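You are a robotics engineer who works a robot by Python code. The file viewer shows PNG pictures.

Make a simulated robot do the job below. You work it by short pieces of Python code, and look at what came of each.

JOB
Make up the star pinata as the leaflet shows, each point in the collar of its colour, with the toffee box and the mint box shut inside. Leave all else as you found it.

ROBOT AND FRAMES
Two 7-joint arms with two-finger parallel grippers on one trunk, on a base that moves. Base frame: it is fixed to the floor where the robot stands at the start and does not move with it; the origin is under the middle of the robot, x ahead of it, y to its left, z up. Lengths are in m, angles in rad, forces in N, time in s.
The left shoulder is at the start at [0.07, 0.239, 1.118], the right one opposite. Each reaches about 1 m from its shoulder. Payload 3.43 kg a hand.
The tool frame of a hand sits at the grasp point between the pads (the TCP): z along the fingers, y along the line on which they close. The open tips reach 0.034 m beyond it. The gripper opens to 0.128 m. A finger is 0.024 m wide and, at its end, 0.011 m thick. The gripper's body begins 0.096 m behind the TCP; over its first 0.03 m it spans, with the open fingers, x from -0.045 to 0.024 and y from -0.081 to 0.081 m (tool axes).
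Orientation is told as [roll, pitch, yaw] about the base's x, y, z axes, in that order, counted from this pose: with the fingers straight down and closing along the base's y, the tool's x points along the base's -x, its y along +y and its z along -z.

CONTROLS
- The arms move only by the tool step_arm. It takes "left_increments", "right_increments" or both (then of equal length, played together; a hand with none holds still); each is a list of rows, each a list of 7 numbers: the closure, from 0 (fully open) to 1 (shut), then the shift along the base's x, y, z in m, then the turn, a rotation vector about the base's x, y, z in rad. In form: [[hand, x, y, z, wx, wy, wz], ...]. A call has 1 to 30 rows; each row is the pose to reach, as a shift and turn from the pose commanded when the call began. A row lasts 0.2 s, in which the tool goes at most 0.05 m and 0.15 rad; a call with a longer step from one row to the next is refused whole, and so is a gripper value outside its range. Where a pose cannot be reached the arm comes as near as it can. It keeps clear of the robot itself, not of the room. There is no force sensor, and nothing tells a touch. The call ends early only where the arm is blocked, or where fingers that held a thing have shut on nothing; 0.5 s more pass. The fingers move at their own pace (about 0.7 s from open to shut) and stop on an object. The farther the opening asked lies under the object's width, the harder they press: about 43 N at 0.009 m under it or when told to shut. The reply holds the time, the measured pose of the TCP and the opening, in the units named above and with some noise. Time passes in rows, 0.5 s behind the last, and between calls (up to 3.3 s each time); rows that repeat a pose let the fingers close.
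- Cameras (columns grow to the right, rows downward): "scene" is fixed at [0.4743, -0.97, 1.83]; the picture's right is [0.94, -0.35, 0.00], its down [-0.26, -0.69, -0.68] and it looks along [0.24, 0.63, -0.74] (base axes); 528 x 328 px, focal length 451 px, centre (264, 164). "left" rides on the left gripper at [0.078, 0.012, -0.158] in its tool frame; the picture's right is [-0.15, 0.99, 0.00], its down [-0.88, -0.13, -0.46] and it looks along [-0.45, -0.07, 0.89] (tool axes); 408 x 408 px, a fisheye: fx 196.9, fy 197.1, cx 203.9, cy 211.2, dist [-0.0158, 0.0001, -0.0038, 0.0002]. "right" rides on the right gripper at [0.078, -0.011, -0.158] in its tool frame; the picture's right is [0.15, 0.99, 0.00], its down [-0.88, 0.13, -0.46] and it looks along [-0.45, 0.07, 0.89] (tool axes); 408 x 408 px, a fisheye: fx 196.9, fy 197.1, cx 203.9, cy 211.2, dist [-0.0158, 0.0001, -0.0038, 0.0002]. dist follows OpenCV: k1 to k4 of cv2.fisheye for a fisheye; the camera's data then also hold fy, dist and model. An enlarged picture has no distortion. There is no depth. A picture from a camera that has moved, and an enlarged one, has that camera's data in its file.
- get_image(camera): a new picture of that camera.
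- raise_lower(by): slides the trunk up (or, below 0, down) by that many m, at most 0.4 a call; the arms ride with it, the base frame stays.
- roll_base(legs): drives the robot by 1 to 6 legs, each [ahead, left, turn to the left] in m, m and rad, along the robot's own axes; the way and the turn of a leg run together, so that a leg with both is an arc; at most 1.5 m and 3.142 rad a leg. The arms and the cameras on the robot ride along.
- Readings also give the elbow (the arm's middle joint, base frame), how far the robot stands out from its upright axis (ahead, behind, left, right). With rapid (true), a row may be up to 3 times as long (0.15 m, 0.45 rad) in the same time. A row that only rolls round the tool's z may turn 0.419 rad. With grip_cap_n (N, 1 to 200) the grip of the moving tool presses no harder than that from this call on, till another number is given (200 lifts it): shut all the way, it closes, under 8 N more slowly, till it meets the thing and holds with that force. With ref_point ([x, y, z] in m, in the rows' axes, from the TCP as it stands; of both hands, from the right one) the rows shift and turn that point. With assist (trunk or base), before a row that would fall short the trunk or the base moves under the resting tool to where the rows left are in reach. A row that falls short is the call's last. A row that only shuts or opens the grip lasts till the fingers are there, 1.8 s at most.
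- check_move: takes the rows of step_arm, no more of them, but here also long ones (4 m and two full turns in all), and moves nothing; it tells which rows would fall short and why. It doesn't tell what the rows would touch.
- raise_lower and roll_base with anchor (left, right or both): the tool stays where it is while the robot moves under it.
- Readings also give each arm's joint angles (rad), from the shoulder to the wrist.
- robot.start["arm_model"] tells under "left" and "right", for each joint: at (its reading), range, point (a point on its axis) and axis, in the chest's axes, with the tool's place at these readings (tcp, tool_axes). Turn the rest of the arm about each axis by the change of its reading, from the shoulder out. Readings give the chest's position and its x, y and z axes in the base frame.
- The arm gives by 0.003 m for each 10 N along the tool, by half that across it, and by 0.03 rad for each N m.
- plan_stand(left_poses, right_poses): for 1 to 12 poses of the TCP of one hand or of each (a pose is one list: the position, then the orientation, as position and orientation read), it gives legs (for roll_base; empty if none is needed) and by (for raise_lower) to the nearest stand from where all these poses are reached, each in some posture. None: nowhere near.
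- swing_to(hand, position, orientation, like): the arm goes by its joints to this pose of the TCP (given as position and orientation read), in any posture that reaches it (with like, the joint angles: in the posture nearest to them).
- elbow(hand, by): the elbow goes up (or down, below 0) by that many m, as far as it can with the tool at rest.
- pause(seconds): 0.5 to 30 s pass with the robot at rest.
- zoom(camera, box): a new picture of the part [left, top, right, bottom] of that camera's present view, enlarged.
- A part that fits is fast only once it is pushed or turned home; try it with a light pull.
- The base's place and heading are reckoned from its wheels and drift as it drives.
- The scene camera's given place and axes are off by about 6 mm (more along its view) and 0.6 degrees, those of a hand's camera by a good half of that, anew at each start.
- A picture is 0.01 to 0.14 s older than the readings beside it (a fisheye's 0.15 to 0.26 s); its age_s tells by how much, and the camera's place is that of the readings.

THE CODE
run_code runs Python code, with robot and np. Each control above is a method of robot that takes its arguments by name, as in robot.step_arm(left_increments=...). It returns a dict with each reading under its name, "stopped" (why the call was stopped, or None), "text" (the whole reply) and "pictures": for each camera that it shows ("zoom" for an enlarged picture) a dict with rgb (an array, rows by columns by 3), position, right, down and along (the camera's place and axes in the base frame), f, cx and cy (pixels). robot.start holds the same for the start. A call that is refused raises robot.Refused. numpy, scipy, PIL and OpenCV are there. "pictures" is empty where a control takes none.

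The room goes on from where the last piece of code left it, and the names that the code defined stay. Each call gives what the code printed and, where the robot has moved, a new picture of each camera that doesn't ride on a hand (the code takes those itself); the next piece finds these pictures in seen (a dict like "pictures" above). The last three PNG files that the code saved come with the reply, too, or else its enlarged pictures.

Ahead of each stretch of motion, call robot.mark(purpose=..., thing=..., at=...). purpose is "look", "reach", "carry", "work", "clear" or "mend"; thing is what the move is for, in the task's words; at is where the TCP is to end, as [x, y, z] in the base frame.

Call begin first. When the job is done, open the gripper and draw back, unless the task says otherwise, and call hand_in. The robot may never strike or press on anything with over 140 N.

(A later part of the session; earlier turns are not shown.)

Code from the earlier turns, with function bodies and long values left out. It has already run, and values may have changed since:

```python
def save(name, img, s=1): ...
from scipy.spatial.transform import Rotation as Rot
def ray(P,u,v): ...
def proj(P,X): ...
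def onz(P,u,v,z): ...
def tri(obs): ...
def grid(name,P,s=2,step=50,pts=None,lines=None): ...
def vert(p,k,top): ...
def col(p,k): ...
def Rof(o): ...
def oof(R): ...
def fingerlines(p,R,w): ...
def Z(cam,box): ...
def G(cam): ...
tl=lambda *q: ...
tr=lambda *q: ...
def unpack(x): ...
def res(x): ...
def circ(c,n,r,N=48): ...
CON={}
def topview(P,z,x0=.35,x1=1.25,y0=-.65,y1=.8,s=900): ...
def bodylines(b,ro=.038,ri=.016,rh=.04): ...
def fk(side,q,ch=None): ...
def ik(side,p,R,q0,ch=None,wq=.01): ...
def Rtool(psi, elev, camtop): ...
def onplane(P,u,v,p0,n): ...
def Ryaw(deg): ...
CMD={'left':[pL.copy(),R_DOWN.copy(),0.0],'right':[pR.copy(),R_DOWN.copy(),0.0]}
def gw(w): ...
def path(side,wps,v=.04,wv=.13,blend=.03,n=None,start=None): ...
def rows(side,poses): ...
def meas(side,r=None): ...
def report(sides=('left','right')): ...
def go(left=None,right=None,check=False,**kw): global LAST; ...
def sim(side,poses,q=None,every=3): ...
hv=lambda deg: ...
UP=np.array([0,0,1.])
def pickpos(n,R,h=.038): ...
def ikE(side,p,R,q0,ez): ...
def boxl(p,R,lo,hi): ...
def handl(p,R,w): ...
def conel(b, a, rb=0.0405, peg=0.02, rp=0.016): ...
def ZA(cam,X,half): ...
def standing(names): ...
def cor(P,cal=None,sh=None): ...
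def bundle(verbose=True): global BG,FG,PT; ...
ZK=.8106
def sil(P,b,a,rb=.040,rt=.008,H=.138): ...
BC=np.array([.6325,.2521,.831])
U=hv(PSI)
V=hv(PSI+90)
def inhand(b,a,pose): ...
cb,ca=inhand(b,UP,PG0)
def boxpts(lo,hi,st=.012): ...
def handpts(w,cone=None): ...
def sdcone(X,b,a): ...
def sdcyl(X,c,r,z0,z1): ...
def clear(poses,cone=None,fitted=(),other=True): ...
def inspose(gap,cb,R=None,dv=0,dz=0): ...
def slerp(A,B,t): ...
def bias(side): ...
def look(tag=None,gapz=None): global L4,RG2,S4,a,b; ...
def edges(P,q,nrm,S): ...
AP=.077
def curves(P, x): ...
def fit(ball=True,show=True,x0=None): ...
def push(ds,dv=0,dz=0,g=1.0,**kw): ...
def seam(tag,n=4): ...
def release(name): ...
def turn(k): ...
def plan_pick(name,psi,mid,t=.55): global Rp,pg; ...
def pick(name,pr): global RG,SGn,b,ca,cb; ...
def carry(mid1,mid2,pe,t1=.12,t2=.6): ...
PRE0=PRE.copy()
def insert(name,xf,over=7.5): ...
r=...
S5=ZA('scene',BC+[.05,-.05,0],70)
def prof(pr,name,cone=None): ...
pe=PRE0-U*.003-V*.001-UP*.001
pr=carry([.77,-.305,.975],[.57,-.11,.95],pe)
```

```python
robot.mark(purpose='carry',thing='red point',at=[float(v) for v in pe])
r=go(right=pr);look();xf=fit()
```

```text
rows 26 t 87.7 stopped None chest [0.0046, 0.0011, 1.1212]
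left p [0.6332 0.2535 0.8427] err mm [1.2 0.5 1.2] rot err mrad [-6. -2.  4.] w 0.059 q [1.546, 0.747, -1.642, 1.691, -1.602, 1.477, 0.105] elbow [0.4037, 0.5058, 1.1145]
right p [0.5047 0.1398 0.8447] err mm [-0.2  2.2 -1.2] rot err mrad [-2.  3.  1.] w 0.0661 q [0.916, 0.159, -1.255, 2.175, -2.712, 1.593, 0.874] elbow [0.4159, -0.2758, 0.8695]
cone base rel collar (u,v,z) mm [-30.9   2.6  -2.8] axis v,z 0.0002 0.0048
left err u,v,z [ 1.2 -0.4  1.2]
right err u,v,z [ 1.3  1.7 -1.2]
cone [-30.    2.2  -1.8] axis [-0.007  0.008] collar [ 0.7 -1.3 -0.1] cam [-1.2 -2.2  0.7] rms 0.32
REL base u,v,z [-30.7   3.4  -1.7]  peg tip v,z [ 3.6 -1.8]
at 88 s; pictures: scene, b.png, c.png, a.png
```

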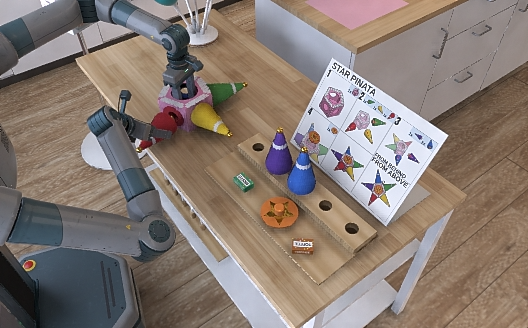

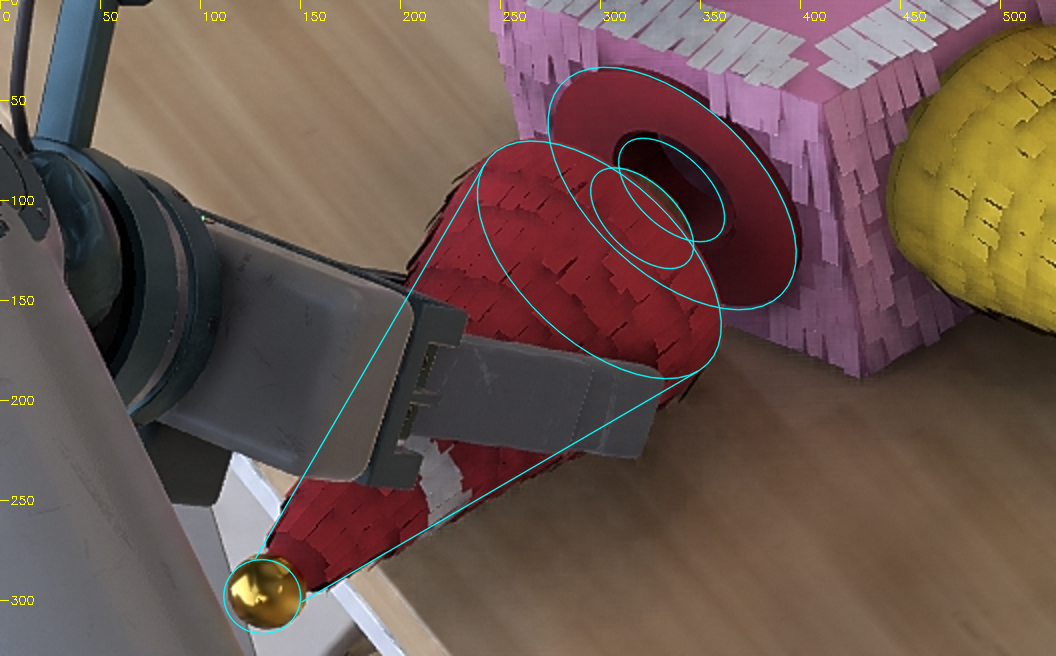

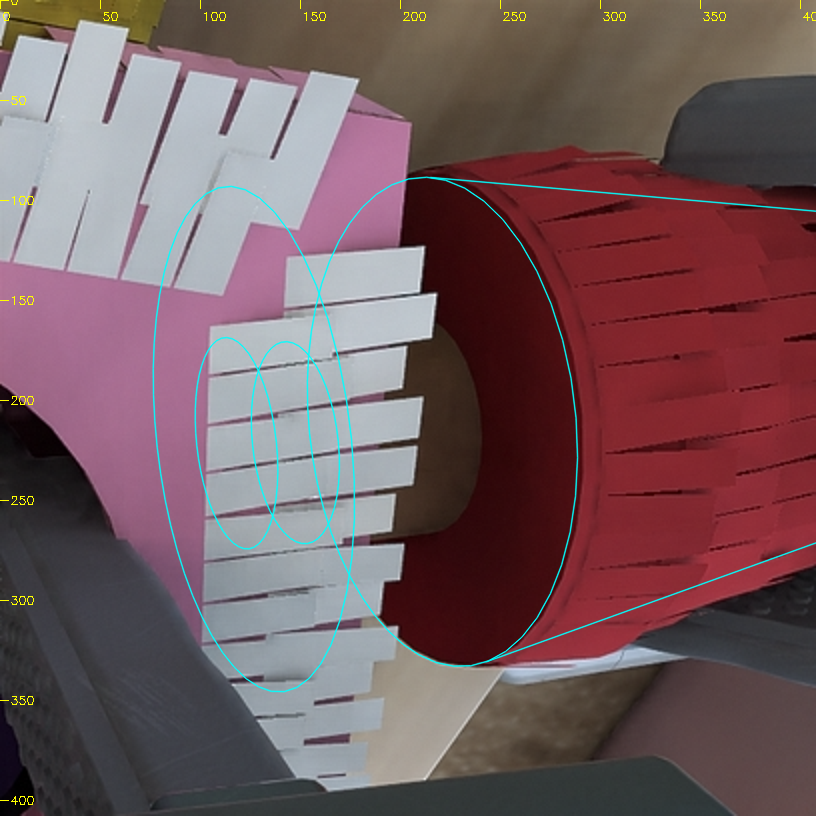

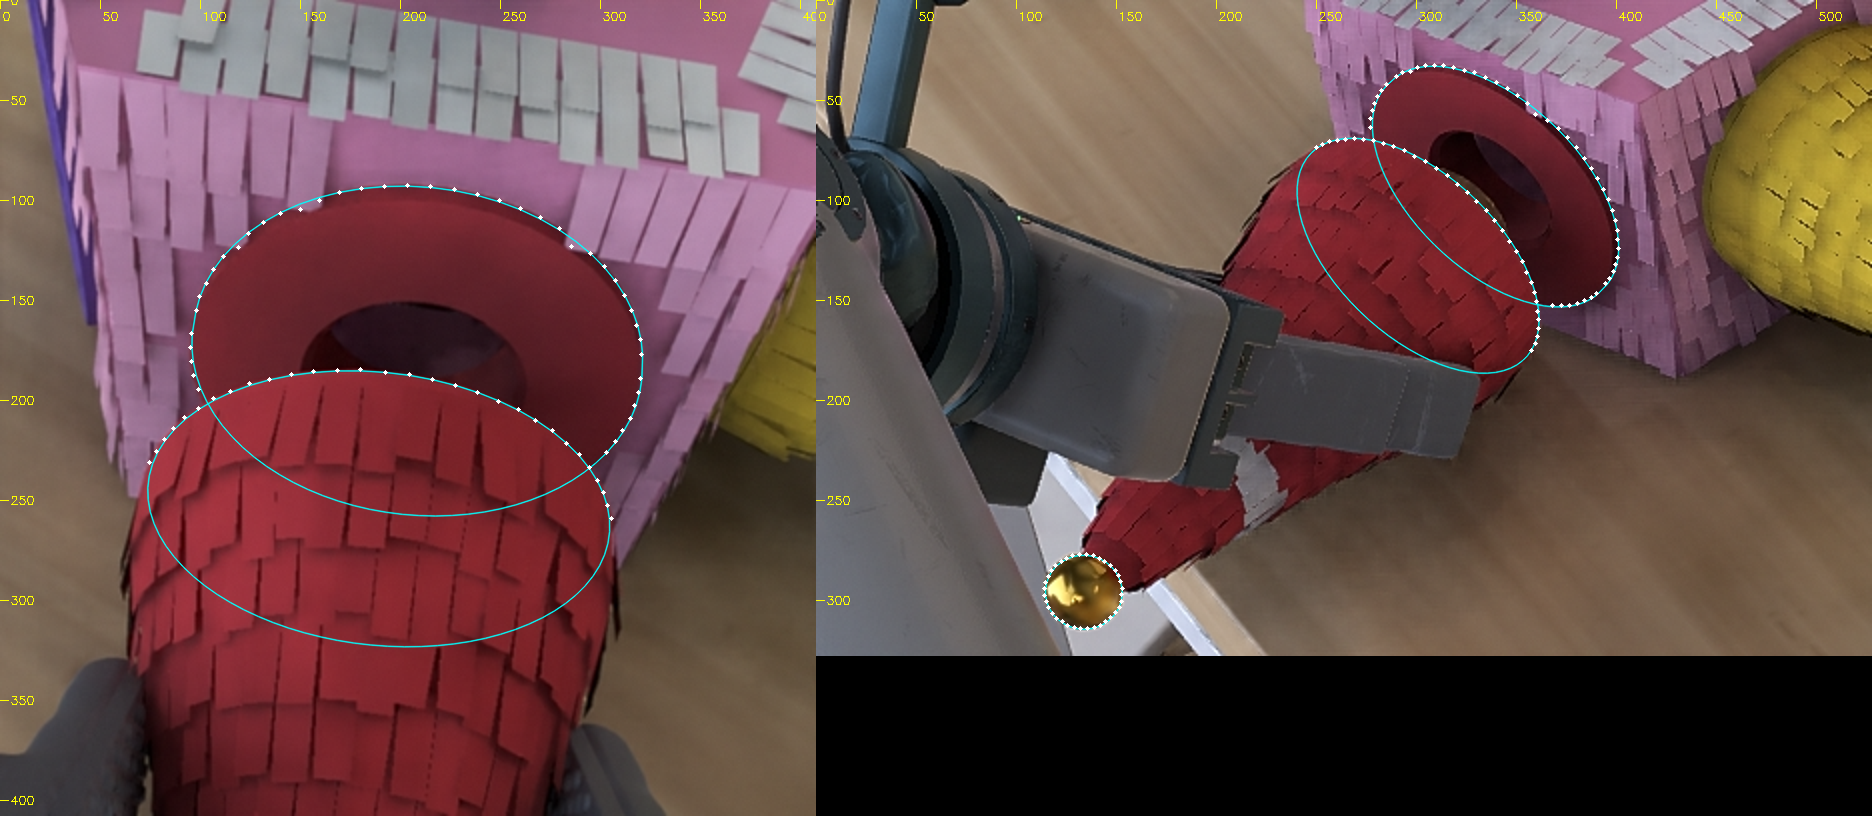

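```python
def adj(xf):
    e=bias('right');x=xf.copy();x[0]-=.5*(e@U);x[1]-=.5*(e@V);x[2]-=.5*(e[2]-.0005);return x
insert('red',adj(xf))
```

```text
rows 7 t 89.6 stopped None chest [0.0049, 0.0012, 1.1211]
left p [0.6353 0.2556 0.842 ] err mm [3.3 2.6 0.5] rot err mrad [-6. -2.  6.] w 0.059 q [1.546, 0.747, -1.642, 1.682, -1.602, 1.477, 0.099] elbow [0.4037, 0.5058, 1.1145]
right p [0.5325 0.1587 0.8465] err mm [-3.  -3.  -0.2] rot err mrad [-7.  9. 13.] w 0.066 q [0.946, 0.124, -1.237, 2.066, -2.676, 1.538, 0.829] elbow [0.4227, -0.2628, 0.8789]
left err u,v,z [ 4.2 -0.3  0.5]
right err u,v,z [-4.3 -0.3 -0.2]
at 90 s; pictures: scene, s.png
```

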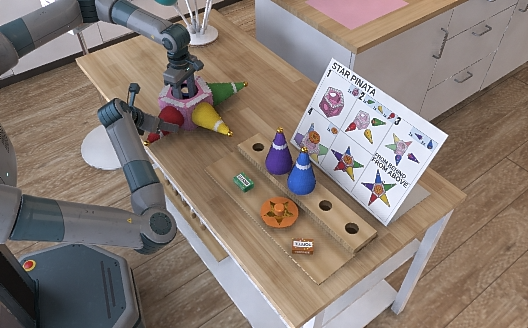

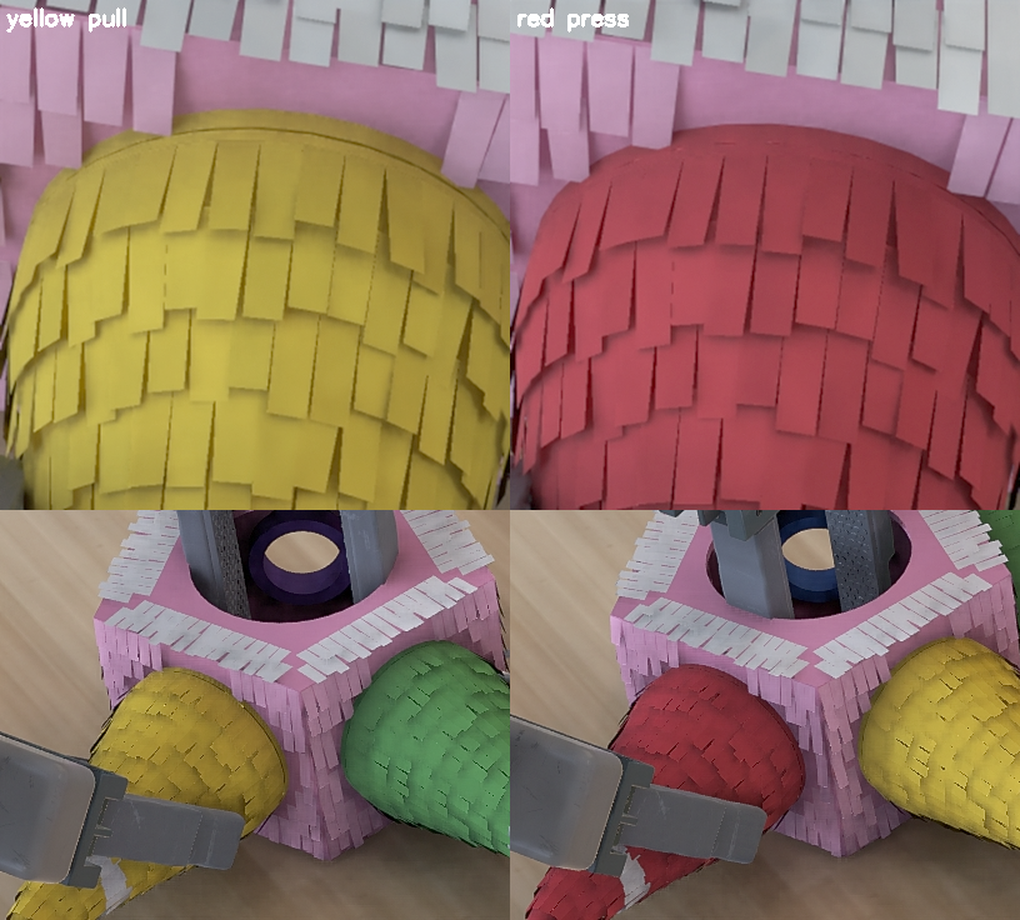

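```python
push([-5,-8.5,-11]);seam('red pull',2)
```

```text
rows 3 t 92.7 stopped None chest [0.0046, 0.001, 1.1212]
left p [0.6332 0.2533 0.8431] err mm [1.2 0.3 1.6] rot err mrad [-6. -2.  4.] w 0.059 q [1.546, 0.745, -1.642, 1.691, -1.602, 1.477, 0.106] elbow [0.4084, 0.5068, 1.1082]
right p [0.5267 0.1547 0.8468] err mm [-0.6  0.3  0.1] rot err mrad [-1.  3.  5.] w 0.066 q [0.935, 0.134, -1.241, 2.094, -2.693, 1.552, 0.843] elbow [0.4215, -0.2692, 0.8759]
left err u,v,z [ 1.1 -0.6  1.6]
right err u,v,z [-0.2  0.7  0.1]
at 93 s; pictures: scene, s.png
```

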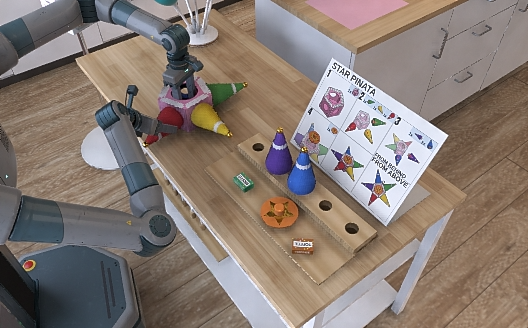

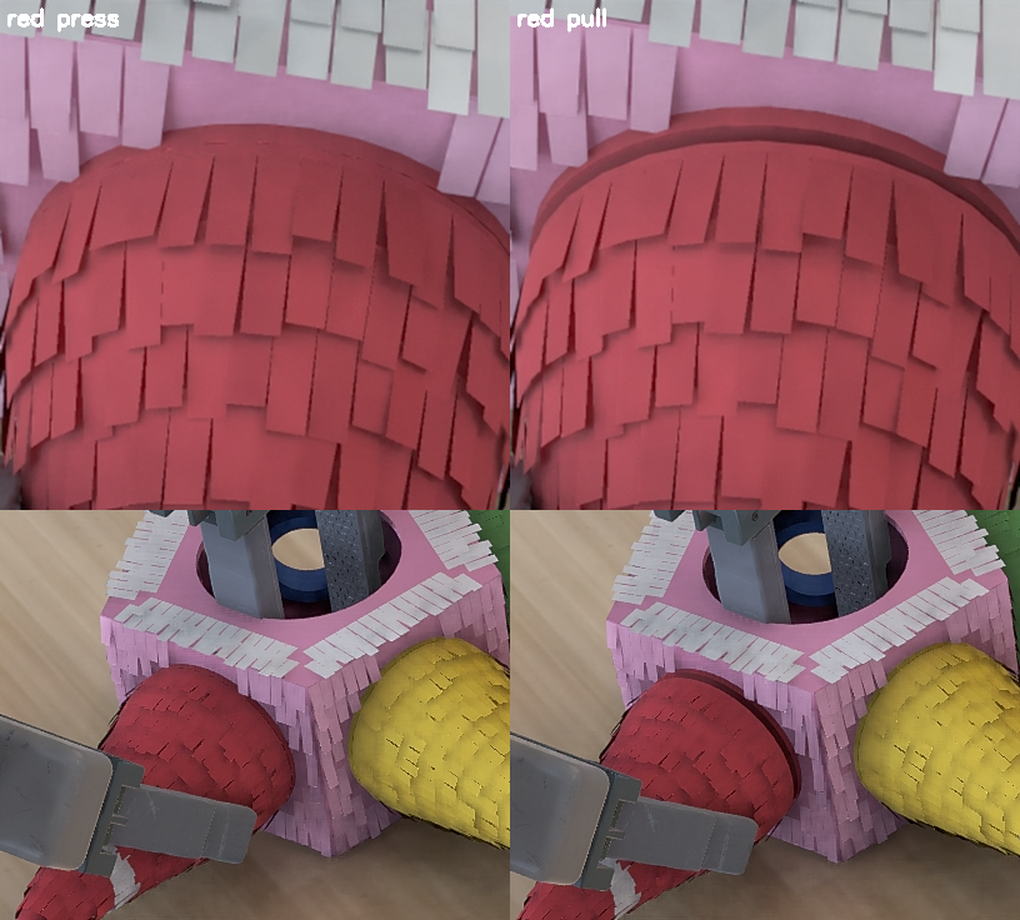

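```python
robot.mark(purpose='mend',thing='red point',at=[float(v) for v in CMD['right'][0]-U*.027])
push([-6,-14,-22,-27]);look();xf=fit()
```

```text
rows 4 t 94.0 stopped None chest [0.0046, 0.0009, 1.1212]
left p [0.6334 0.2536 0.8431] err mm [1.4 0.6 1.6] rot err mrad [-6. -2.  4.] w 0.059 q [1.546, 0.747, -1.642, 1.691, -1.602, 1.477, 0.105] elbow [0.4024, 0.5041, 1.1123]
right p [0.5075 0.1359 0.847 ] err mm [ 0.2 -0.4  0.3] rot err mrad [-2.  3.  1.] w 0.066 q [0.916, 0.166, -1.246, 2.178, -2.705, 1.593, 0.867] elbow [0.4174, -0.282, 0.8685]
cone base rel collar (u,v,z) mm [-31.4  -2.2  -0.5] axis v,z 0.0009 0.0048
left err u,v,z [ 1.4 -0.5  1.6]
right err u,v,z [-0.1 -0.5  0.3]
cone [-30.9  -3.4   0.8] axis [-0.009  0.032] collar [ 0.1 -1.7 -0.1] cam [ 0.5 -2.1  1.4] rms 0.35
REL base u,v,z [-31.   -1.7   0.9]  peg tip v,z [-1.5  0.3]
at 94 s; pictures: scene, b.png, c.png, a.png
```

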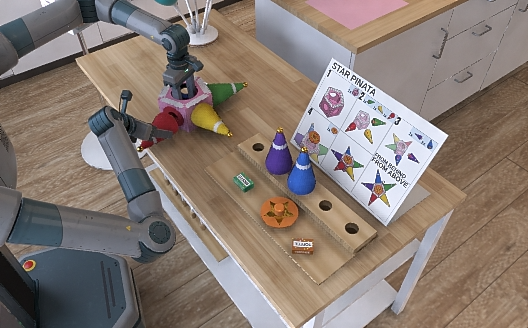

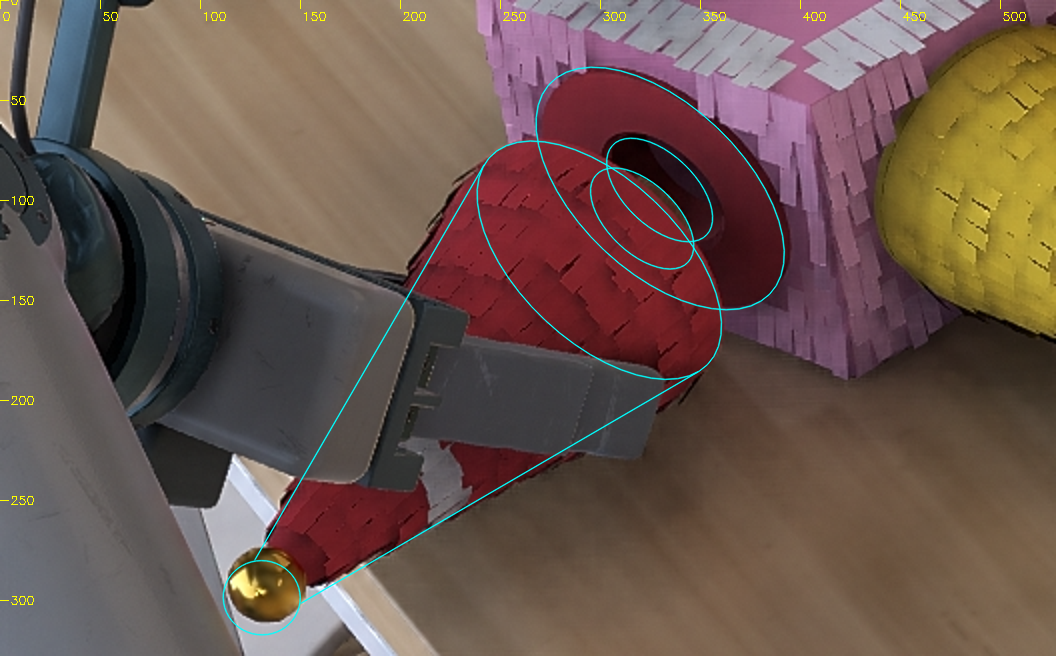

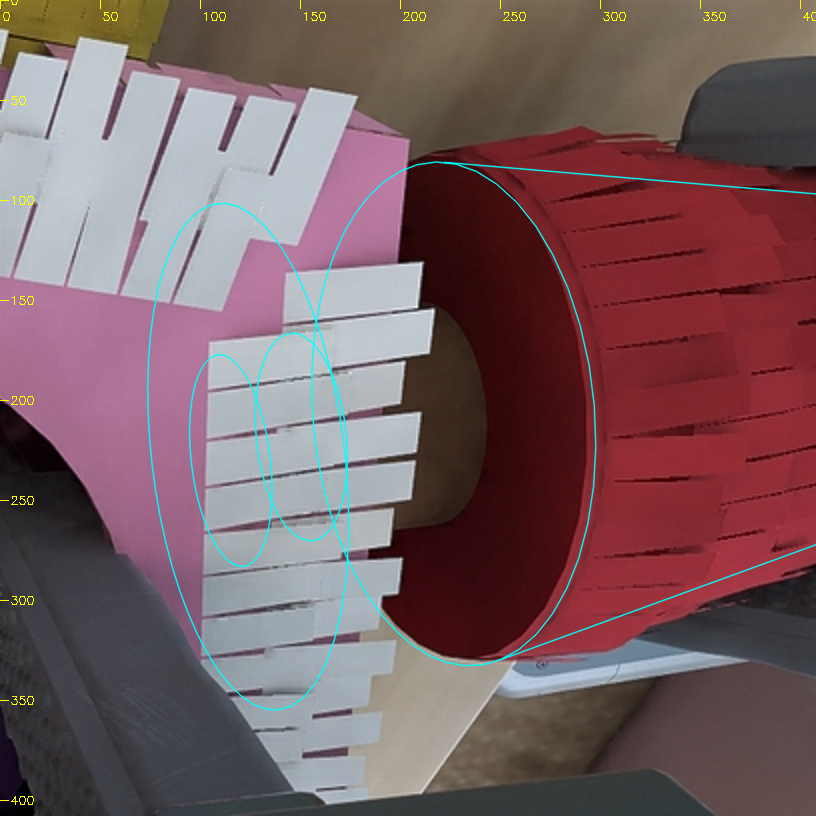

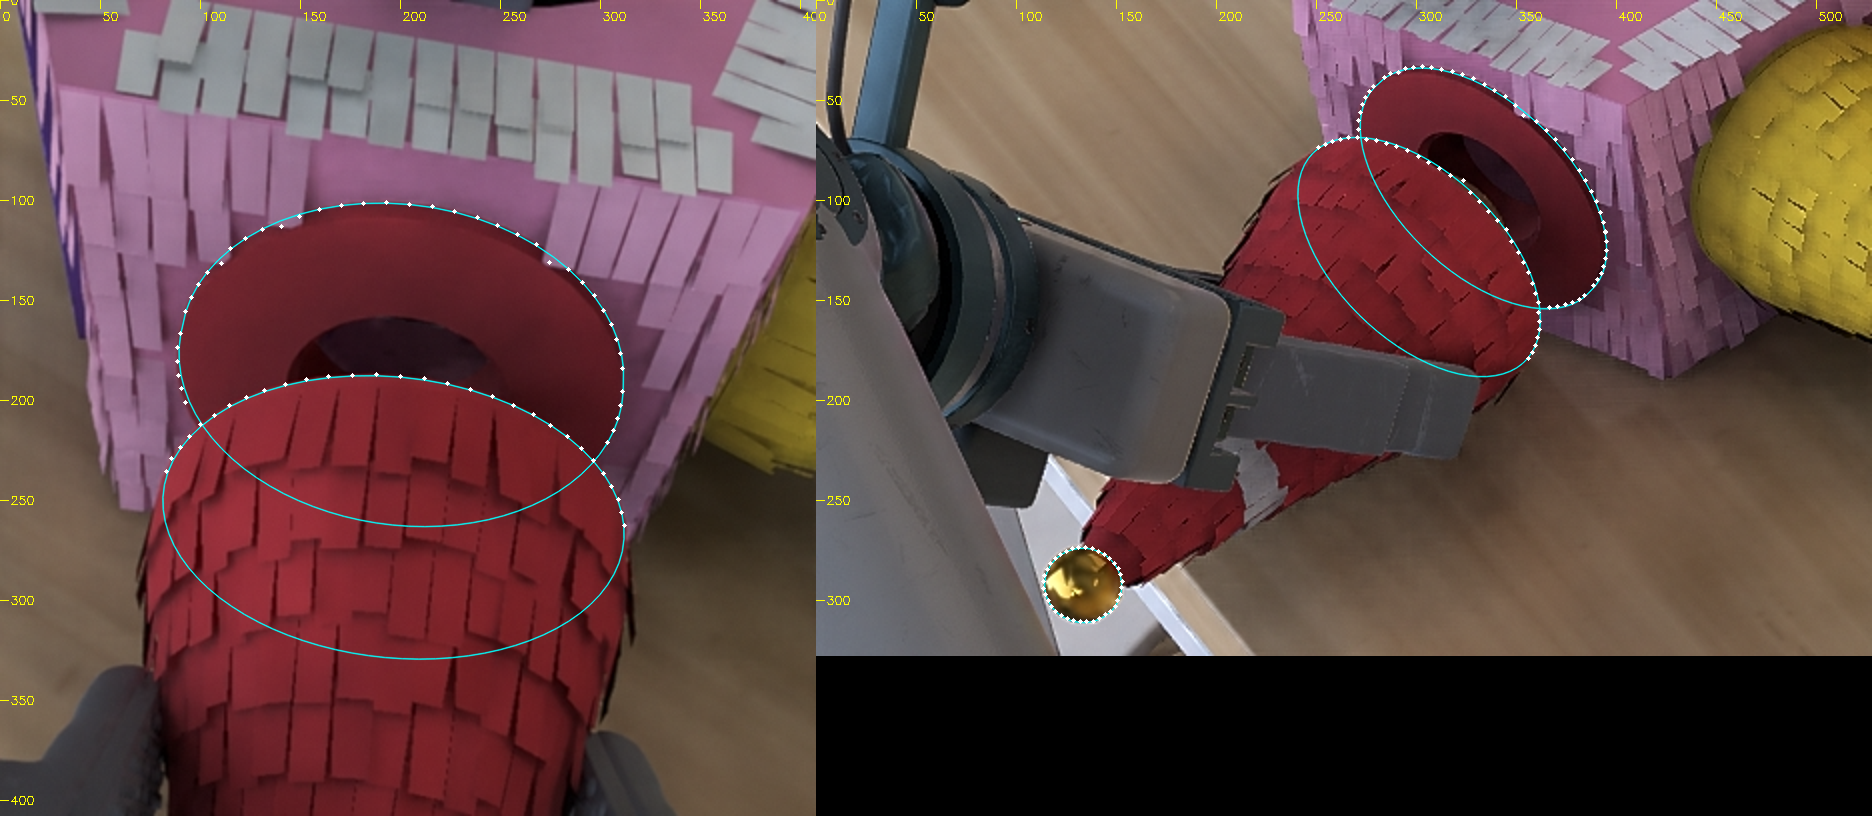

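```python
def insert2(name,xf,over=5,pitch=0,purpose='work'):
    rel=(xf[:3]-xf[5:8]);gap=-rel[0]*1000
    assert abs(rel[1])<.005 and abs(rel[2])<.005
    p0,R0_,_=CMD['right'];Rn=Rot.from_rotvec(V*pitch).as_matrix()@R0_;p1=p0+R0_@cb-Rn@cb-V*rel[1]-UP*rel[2]
    robot.mark(purpose=purpose,thing=name+' point',at=[float(v) for v in p1+U*gap/1000])
    go(right=[[p1+U*(gap+d)/1000,Rn,1.0] for d in (-26,-21,-14,-7,-2.5,1,(1+over)/2,over)]);seam(name+' press',3)
insert2('red',adj(xf),over=6,pitch=-.024,purpose='mend')
```

```text
rows 8 t 95.9 stopped None chest [0.0041, 0.0008, 1.1212]
left p [0.6344 0.2557 0.8431] err mm [2.4 2.7 1.6] rot err mrad [-6. -2.  4.] w 0.059 q [1.545, 0.749, -1.642, 1.684, -1.602, 1.477, 0.098] elbow [0.4096, 0.5047, 1.111]
right p [0.5304 0.1595 0.8444] err mm [-3.1 -2.4  0.2] rot err mrad [-5.  3.  6.] w 0.0663 q [0.929, 0.129, -1.244, 2.08, -2.719, 1.525, 0.836] elbow [0.416, -0.264, 0.875]
left err u,v,z [3.6 0.4 1.6]
right err u,v,z [-3.9  0.3  0.2]
at 96 s; pictures: scene, s.png
```

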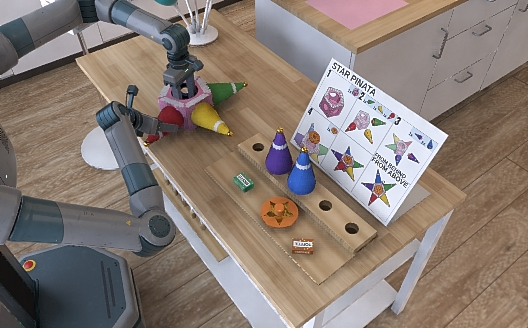

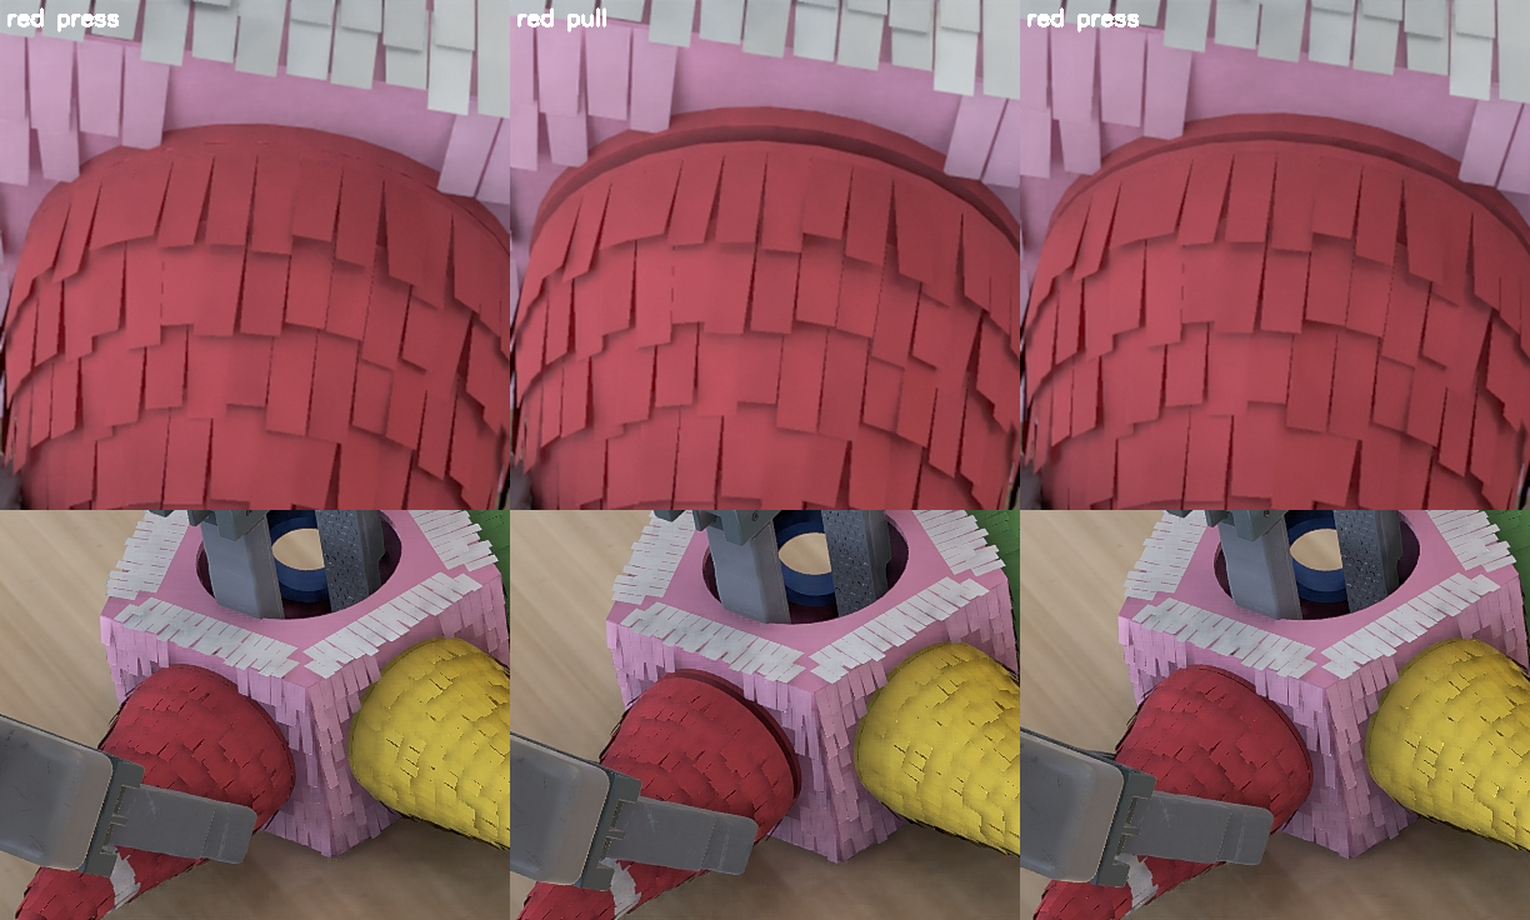

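```python
push([2,4,5.5],dz=.5);seam('red press more',3)
```

```text
rows 3 t 98.9 stopped None chest [0.0043, 0.0009, 1.1212]
left p [0.6366 0.2583 0.8426] err mm [4.6 5.3 1.1] rot err mrad [-6. -1.  2.] w 0.059 q [1.545, 0.749, -1.642, 1.677, -1.6, 1.477, 0.087] elbow [0.4096, 0.5047, 1.111]
right p [0.5327 0.1629 0.8459] err mm [-4.9 -2.7  1.2] rot err mrad [-7.  5.  6.] w 0.0663 q [0.932, 0.124, -1.243, 2.07, -2.714, 1.524, 0.833] elbow [0.422, -0.2588, 0.8767]
left err u,v,z [7.  0.9 1.1]
right err u,v,z [-5.4  1.3  1.2]
at 99 s; pictures: scene, s.png
```

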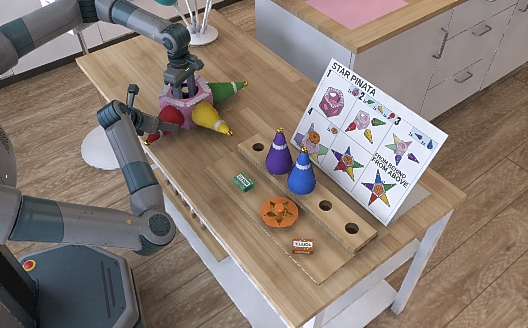

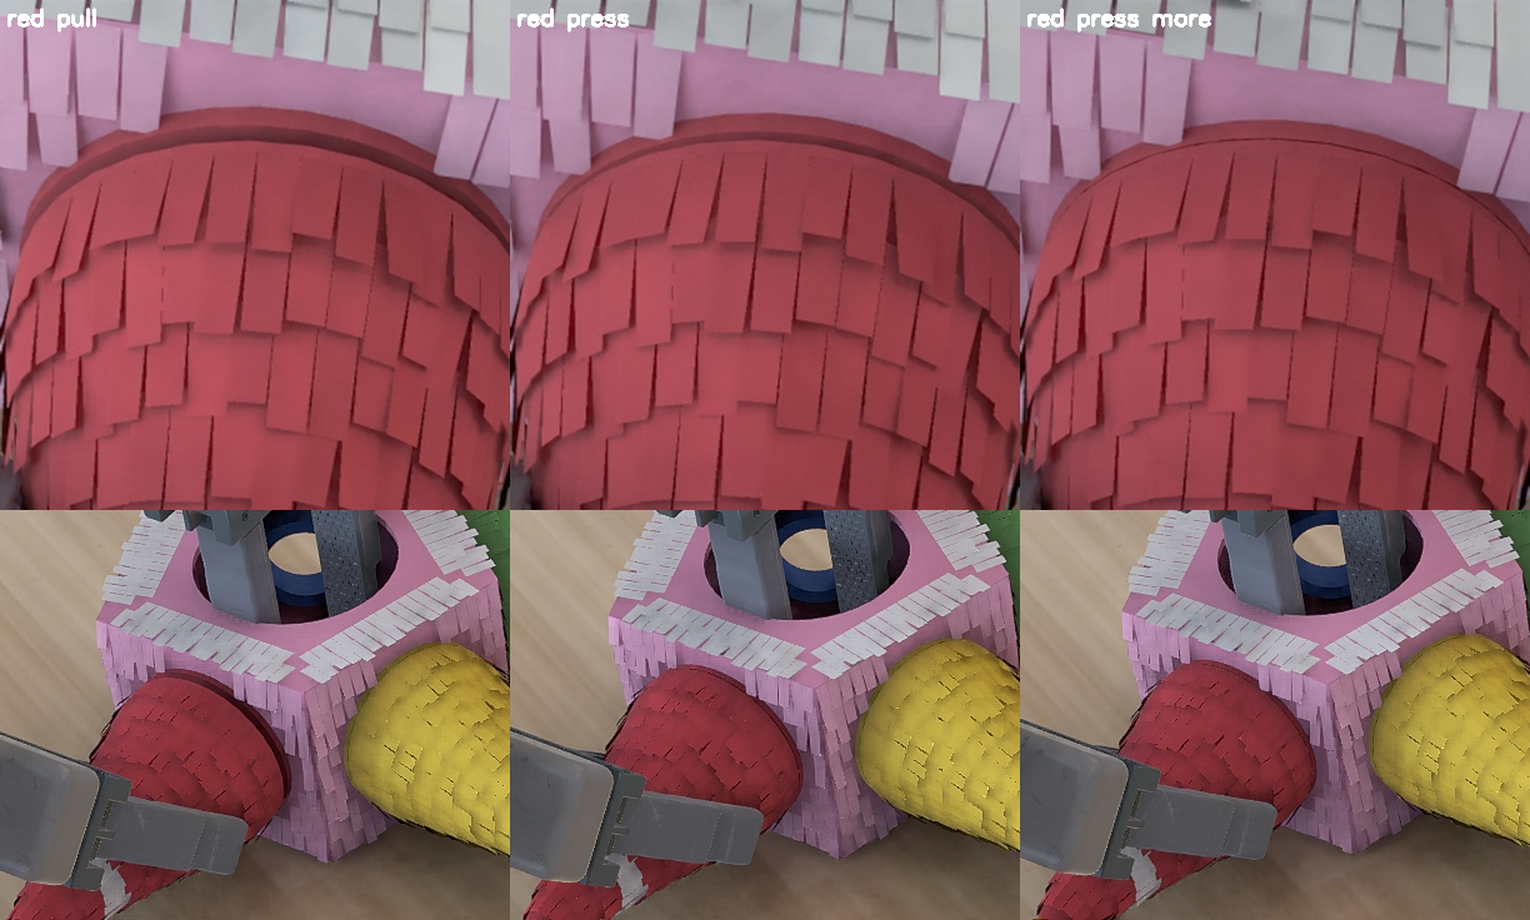

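```python
push([-6,-11,-14.5]);seam('red pull',2)
```

```text
rows 3 t 101.7 stopped None chest [0.004, 0.0015, 1.1223]
left p [0.6342 0.2534 0.8432] err mm [2.2 0.4 1.7] rot err mrad [-6. -1.  0.] w 0.059 q [1.545, 0.747, -1.644, 1.691, -1.604, 1.477, 0.103] elbow [0.4052, 0.5087, 1.1126]
right p [0.5276 0.1587 0.8467] err mm [0.8 2.8 2. ] rot err mrad [ 1. -4.  5.] w 0.0663 q [0.929, 0.138, -1.257, 2.093, -2.731, 1.518, 0.85] elbow [0.4179, -0.2681, 0.8746]
left err u,v,z [ 1.9 -1.2  1.7]
right err u,v,z [2.5 1.6 2. ]
at 102 s; pictures: scene, s.png
```

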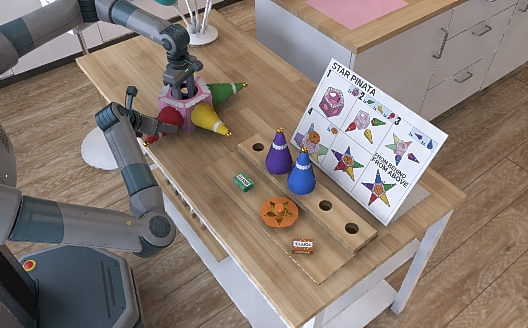

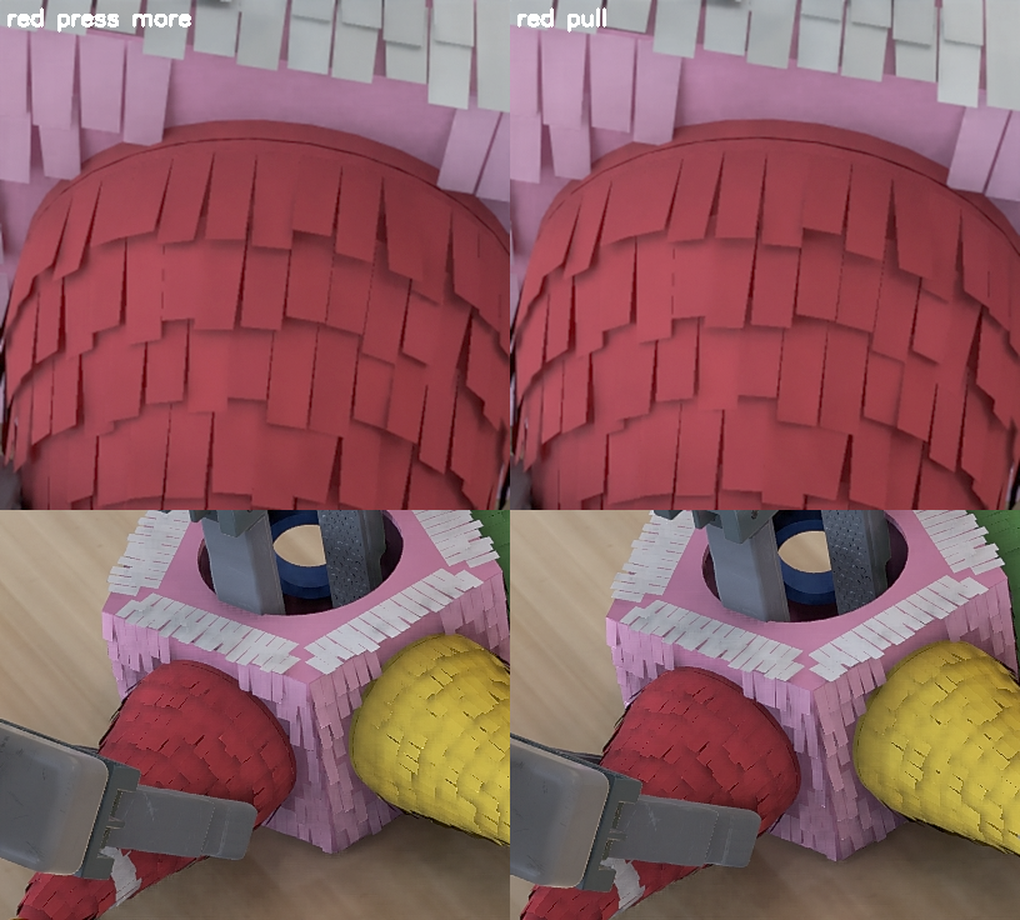

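```python
r=release('red')
if not r['stopped']: r=turn(3)
pr=plan_pick('purple',8,[.59,-.07,.98]);clear(pr[:-1],fitted=[294,6]);print(prof(pr,'blue')[-9:]);go(right=pr,check=True)
S5=ZA('scene',BC+[.05,0,0],80);grid('a.png',cor(S5),lines=[circ(BC-U*AP,U,.04)]+sum([sil(S5,BC+hv(z)*AP,hv(z)) for z in (294,6,78)],[]))
```

```text
rows 6 t 103.7 stopped None chest [0.0038, 0.0012, 1.122]
left p [0.6342 0.2533 0.8431] err mm [2.2 0.3 1.6] rot err mrad [-6. -1.  0.] w 0.059 q [1.545, 0.747, -1.642, 1.691, -1.602, 1.477, 0.101] elbow [0.4058, 0.5089, 1.1139]
right p [0.5008 0.133  0.9343] err mm [-0.   0.6 -0.4] rot err mrad [ 1. -4. -4.] w 0.0949 q [1.094, 0.133, -1.19, 2.257, -2.553, 1.714, 0.976] elbow [0.4538, -0.2656, 0.9362]
rows 9 t 106.0 stopped None chest [0.0039, 0.0012, 1.1185]
left p [0.6317 0.2543 0.8419] err mm [-0.3  1.3  0.4] rot err mrad [-1. -5. -5.] w 0.059 q [1.548, 0.749, -1.639, 1.698, -1.606, 1.487, 1.356] elbow [0.407, 0.5049, 1.111]
right p [0.5005 0.1333 0.9345] err mm [-0.3  0.9 -0.2] rot err mrad [ 0. -5. -3.] w 0.0949 q [1.1, 0.129, -1.185, 2.258, -2.545, 1.723, 0.977] elbow [0.4617, -0.2608, 0.936]
{'purple': (0.006, 24), 'blue': (0.004, 24), 'table': (0.061, 24), 'lid': (0.061, 22), 'body': (0.084, 0), 'boxes': (0.087, 22), 'lhand': (0.036, 0), 'leaflet': (0.097, 24), 'fit294': (0.107, 0), 'fit6': (0.199, 0)}
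[0.122 0.101 0.079 0.053 0.024 0.009 0.004 0.004 0.014]
27 every row is in reach
at 106 s; pictures: scene, a.png
```

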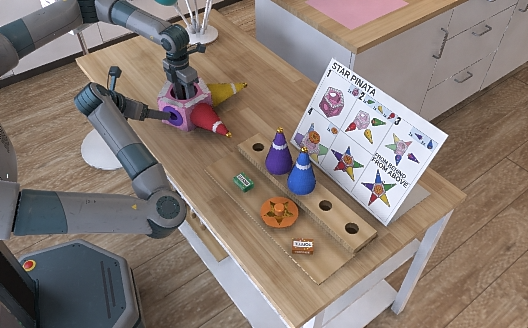

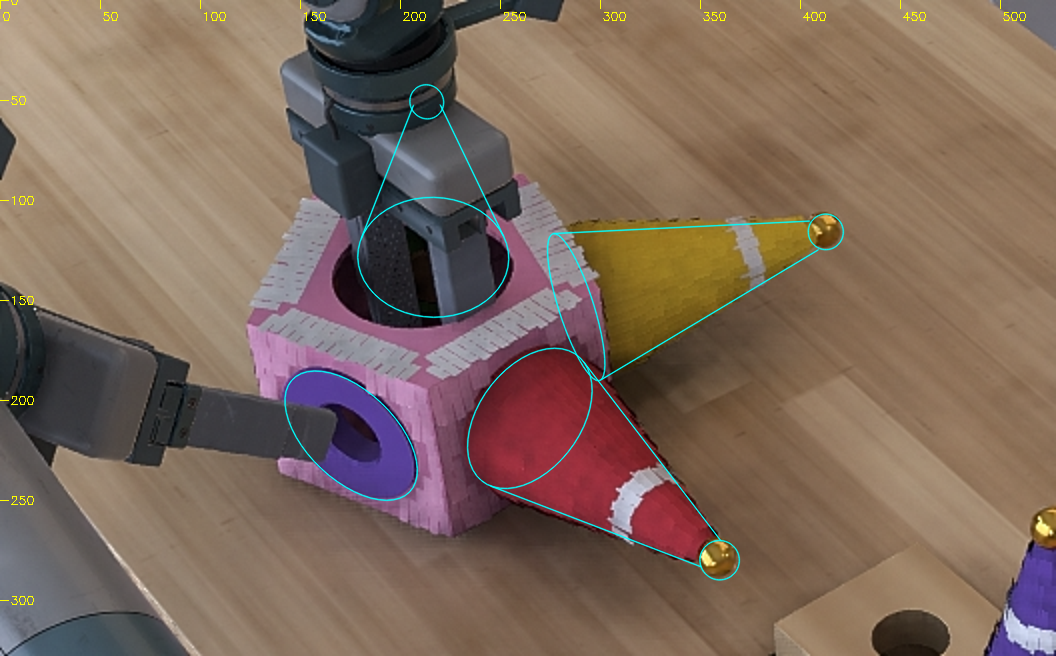

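```python
pick('purple',pr)
pe=PRE0-U*.002-V*.0015-UP*.0008
pr=carry([.73,-.11,.97],[.55,-.04,.945],pe);clear(pr,(cb,ca),fitted=[294]);print(prof(pr,'blue',(cb,ca))[:10]);go(right=pr,check=True)
```

```text
27 every row is in reach
rows 27 t 112.8 stopped None chest [0.0069, 0.0003, 1.1197]
left p [0.6317 0.2542 0.8419] err mm [-0.3  1.2  0.4] rot err mrad [-0. -4. -5.] w 0.059 q [1.545, 0.75, -1.639, 1.7, -1.607, 1.484, 1.36] elbow [0.4027, 0.5087, 1.1134]
right p [ 0.8158 -0.1121  0.8761] err mm [-0.5 -0.6  1. ] rot err mrad [1. 1. 2.] w 0.0647 q [1.531, 0.494, -1.714, 1.571, -2.347, 1.019, -1.923] elbow [0.4645, -0.4122, 1.1002]
[0.0349 0.0004 0.0577] [-0.7068  0.0014 -0.7074]
{'blue': (0.016, 0), 'table': (0.007, 25), 'lid': (0.072, 1), 'body': (0.003, 25), 'boxes': (0.046, 0), 'lhand': (0.026, 22), 'leaflet': (0.069, 0), 'fit294': (0.045, 25)}
[0.016 0.017 0.02  0.028 0.048 0.076 0.104 0.125 0.145 0.166]
26 every row is in reach
at 113 s; pictures: scene, a.png, b.png
```

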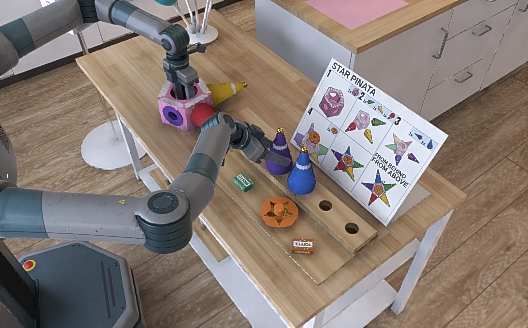

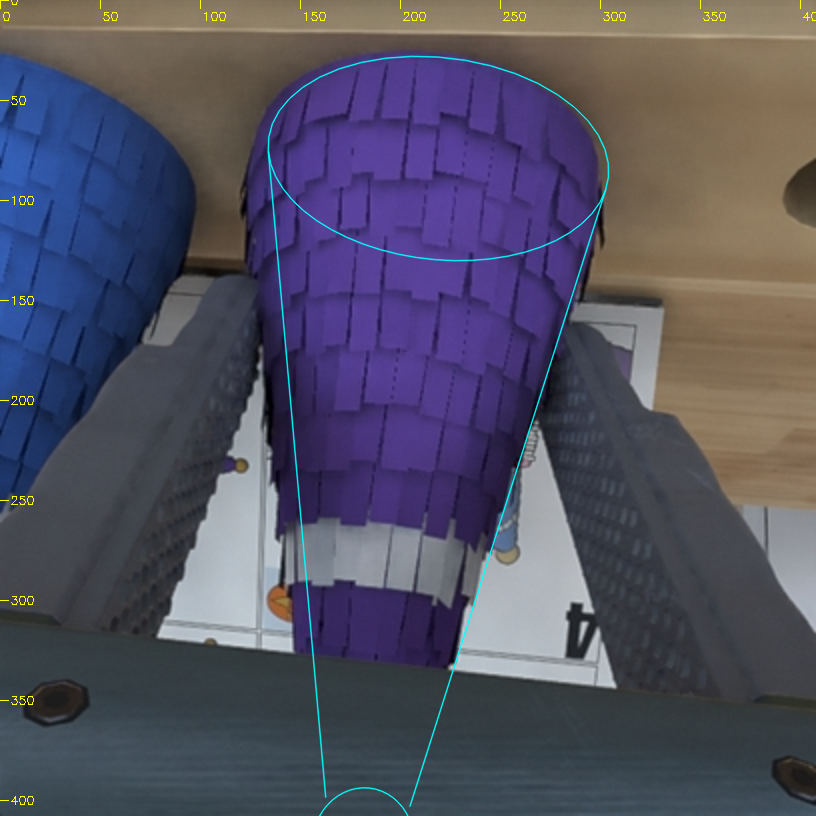

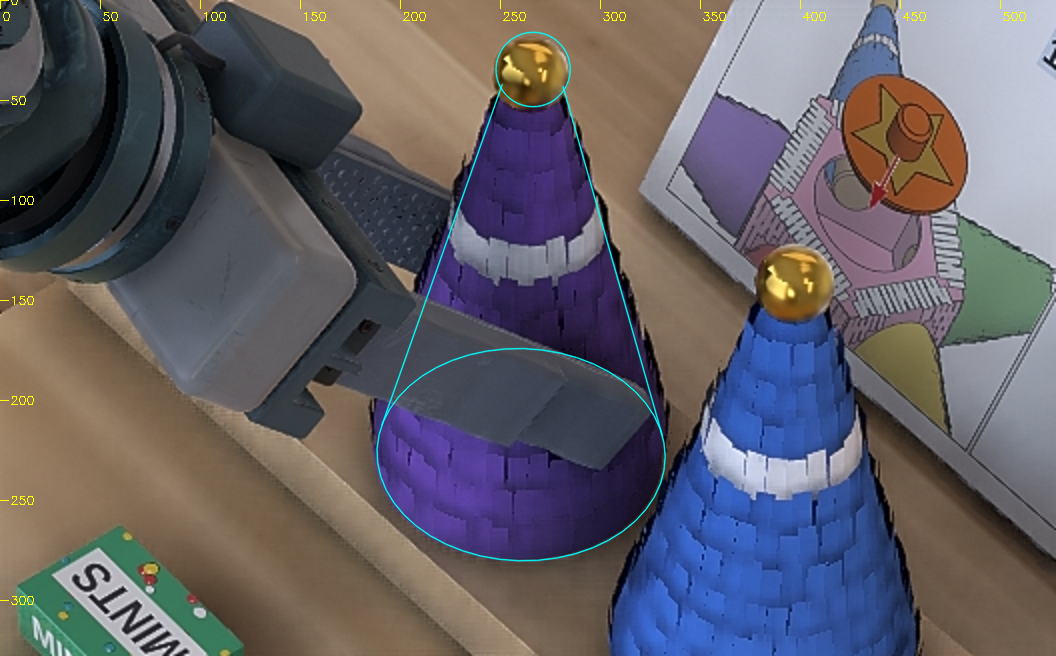

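```python
cb[1]=-.001
robot.mark(purpose='carry',thing='purple point',at=[float(v) for v in pe])
r=go(right=pr);look();xf=fit()
```

```text
rows 26 t 119.3 stopped None chest [0.0042, 0.0018, 1.121]
left p [0.6317 0.2541 0.8419] err mm [-0.3  1.1  0.4] rot err mrad [-0. -4. -3.] w 0.059 q [1.543, 0.749, -1.641, 1.696, -1.607, 1.482, 1.36] elbow [0.4043, 0.5059, 1.1127]
right p [0.507  0.1385 0.8472] err mm [1.  0.6 1.1] rot err mrad [-3. -0.  2.] w 0.0647 q [0.941, 0.169, -1.276, 2.176, -2.7, 1.581, 0.899] elbow [0.4221, -0.2773, 0.8817]
cone base rel collar (u,v,z) mm [-26.8   0.7  -0. ] axis v,z -0.0038 0.0018
left err u,v,z [0.5 1.  0.4]
right err u,v,z [ 1.2 -0.3  1.1]
cone [-28.3  -0.6   0.9] axis [-0.008  0.007] collar [ 0.4  0.6 -0.1] cam [-0.9 -2.9 -0. ] rms 0.31
REL base u,v,z [-28.7  -1.2   1. ]  peg tip v,z [-1.1  0.9]
at 119 s; pictures: scene, b.png, c.png, a.png
```

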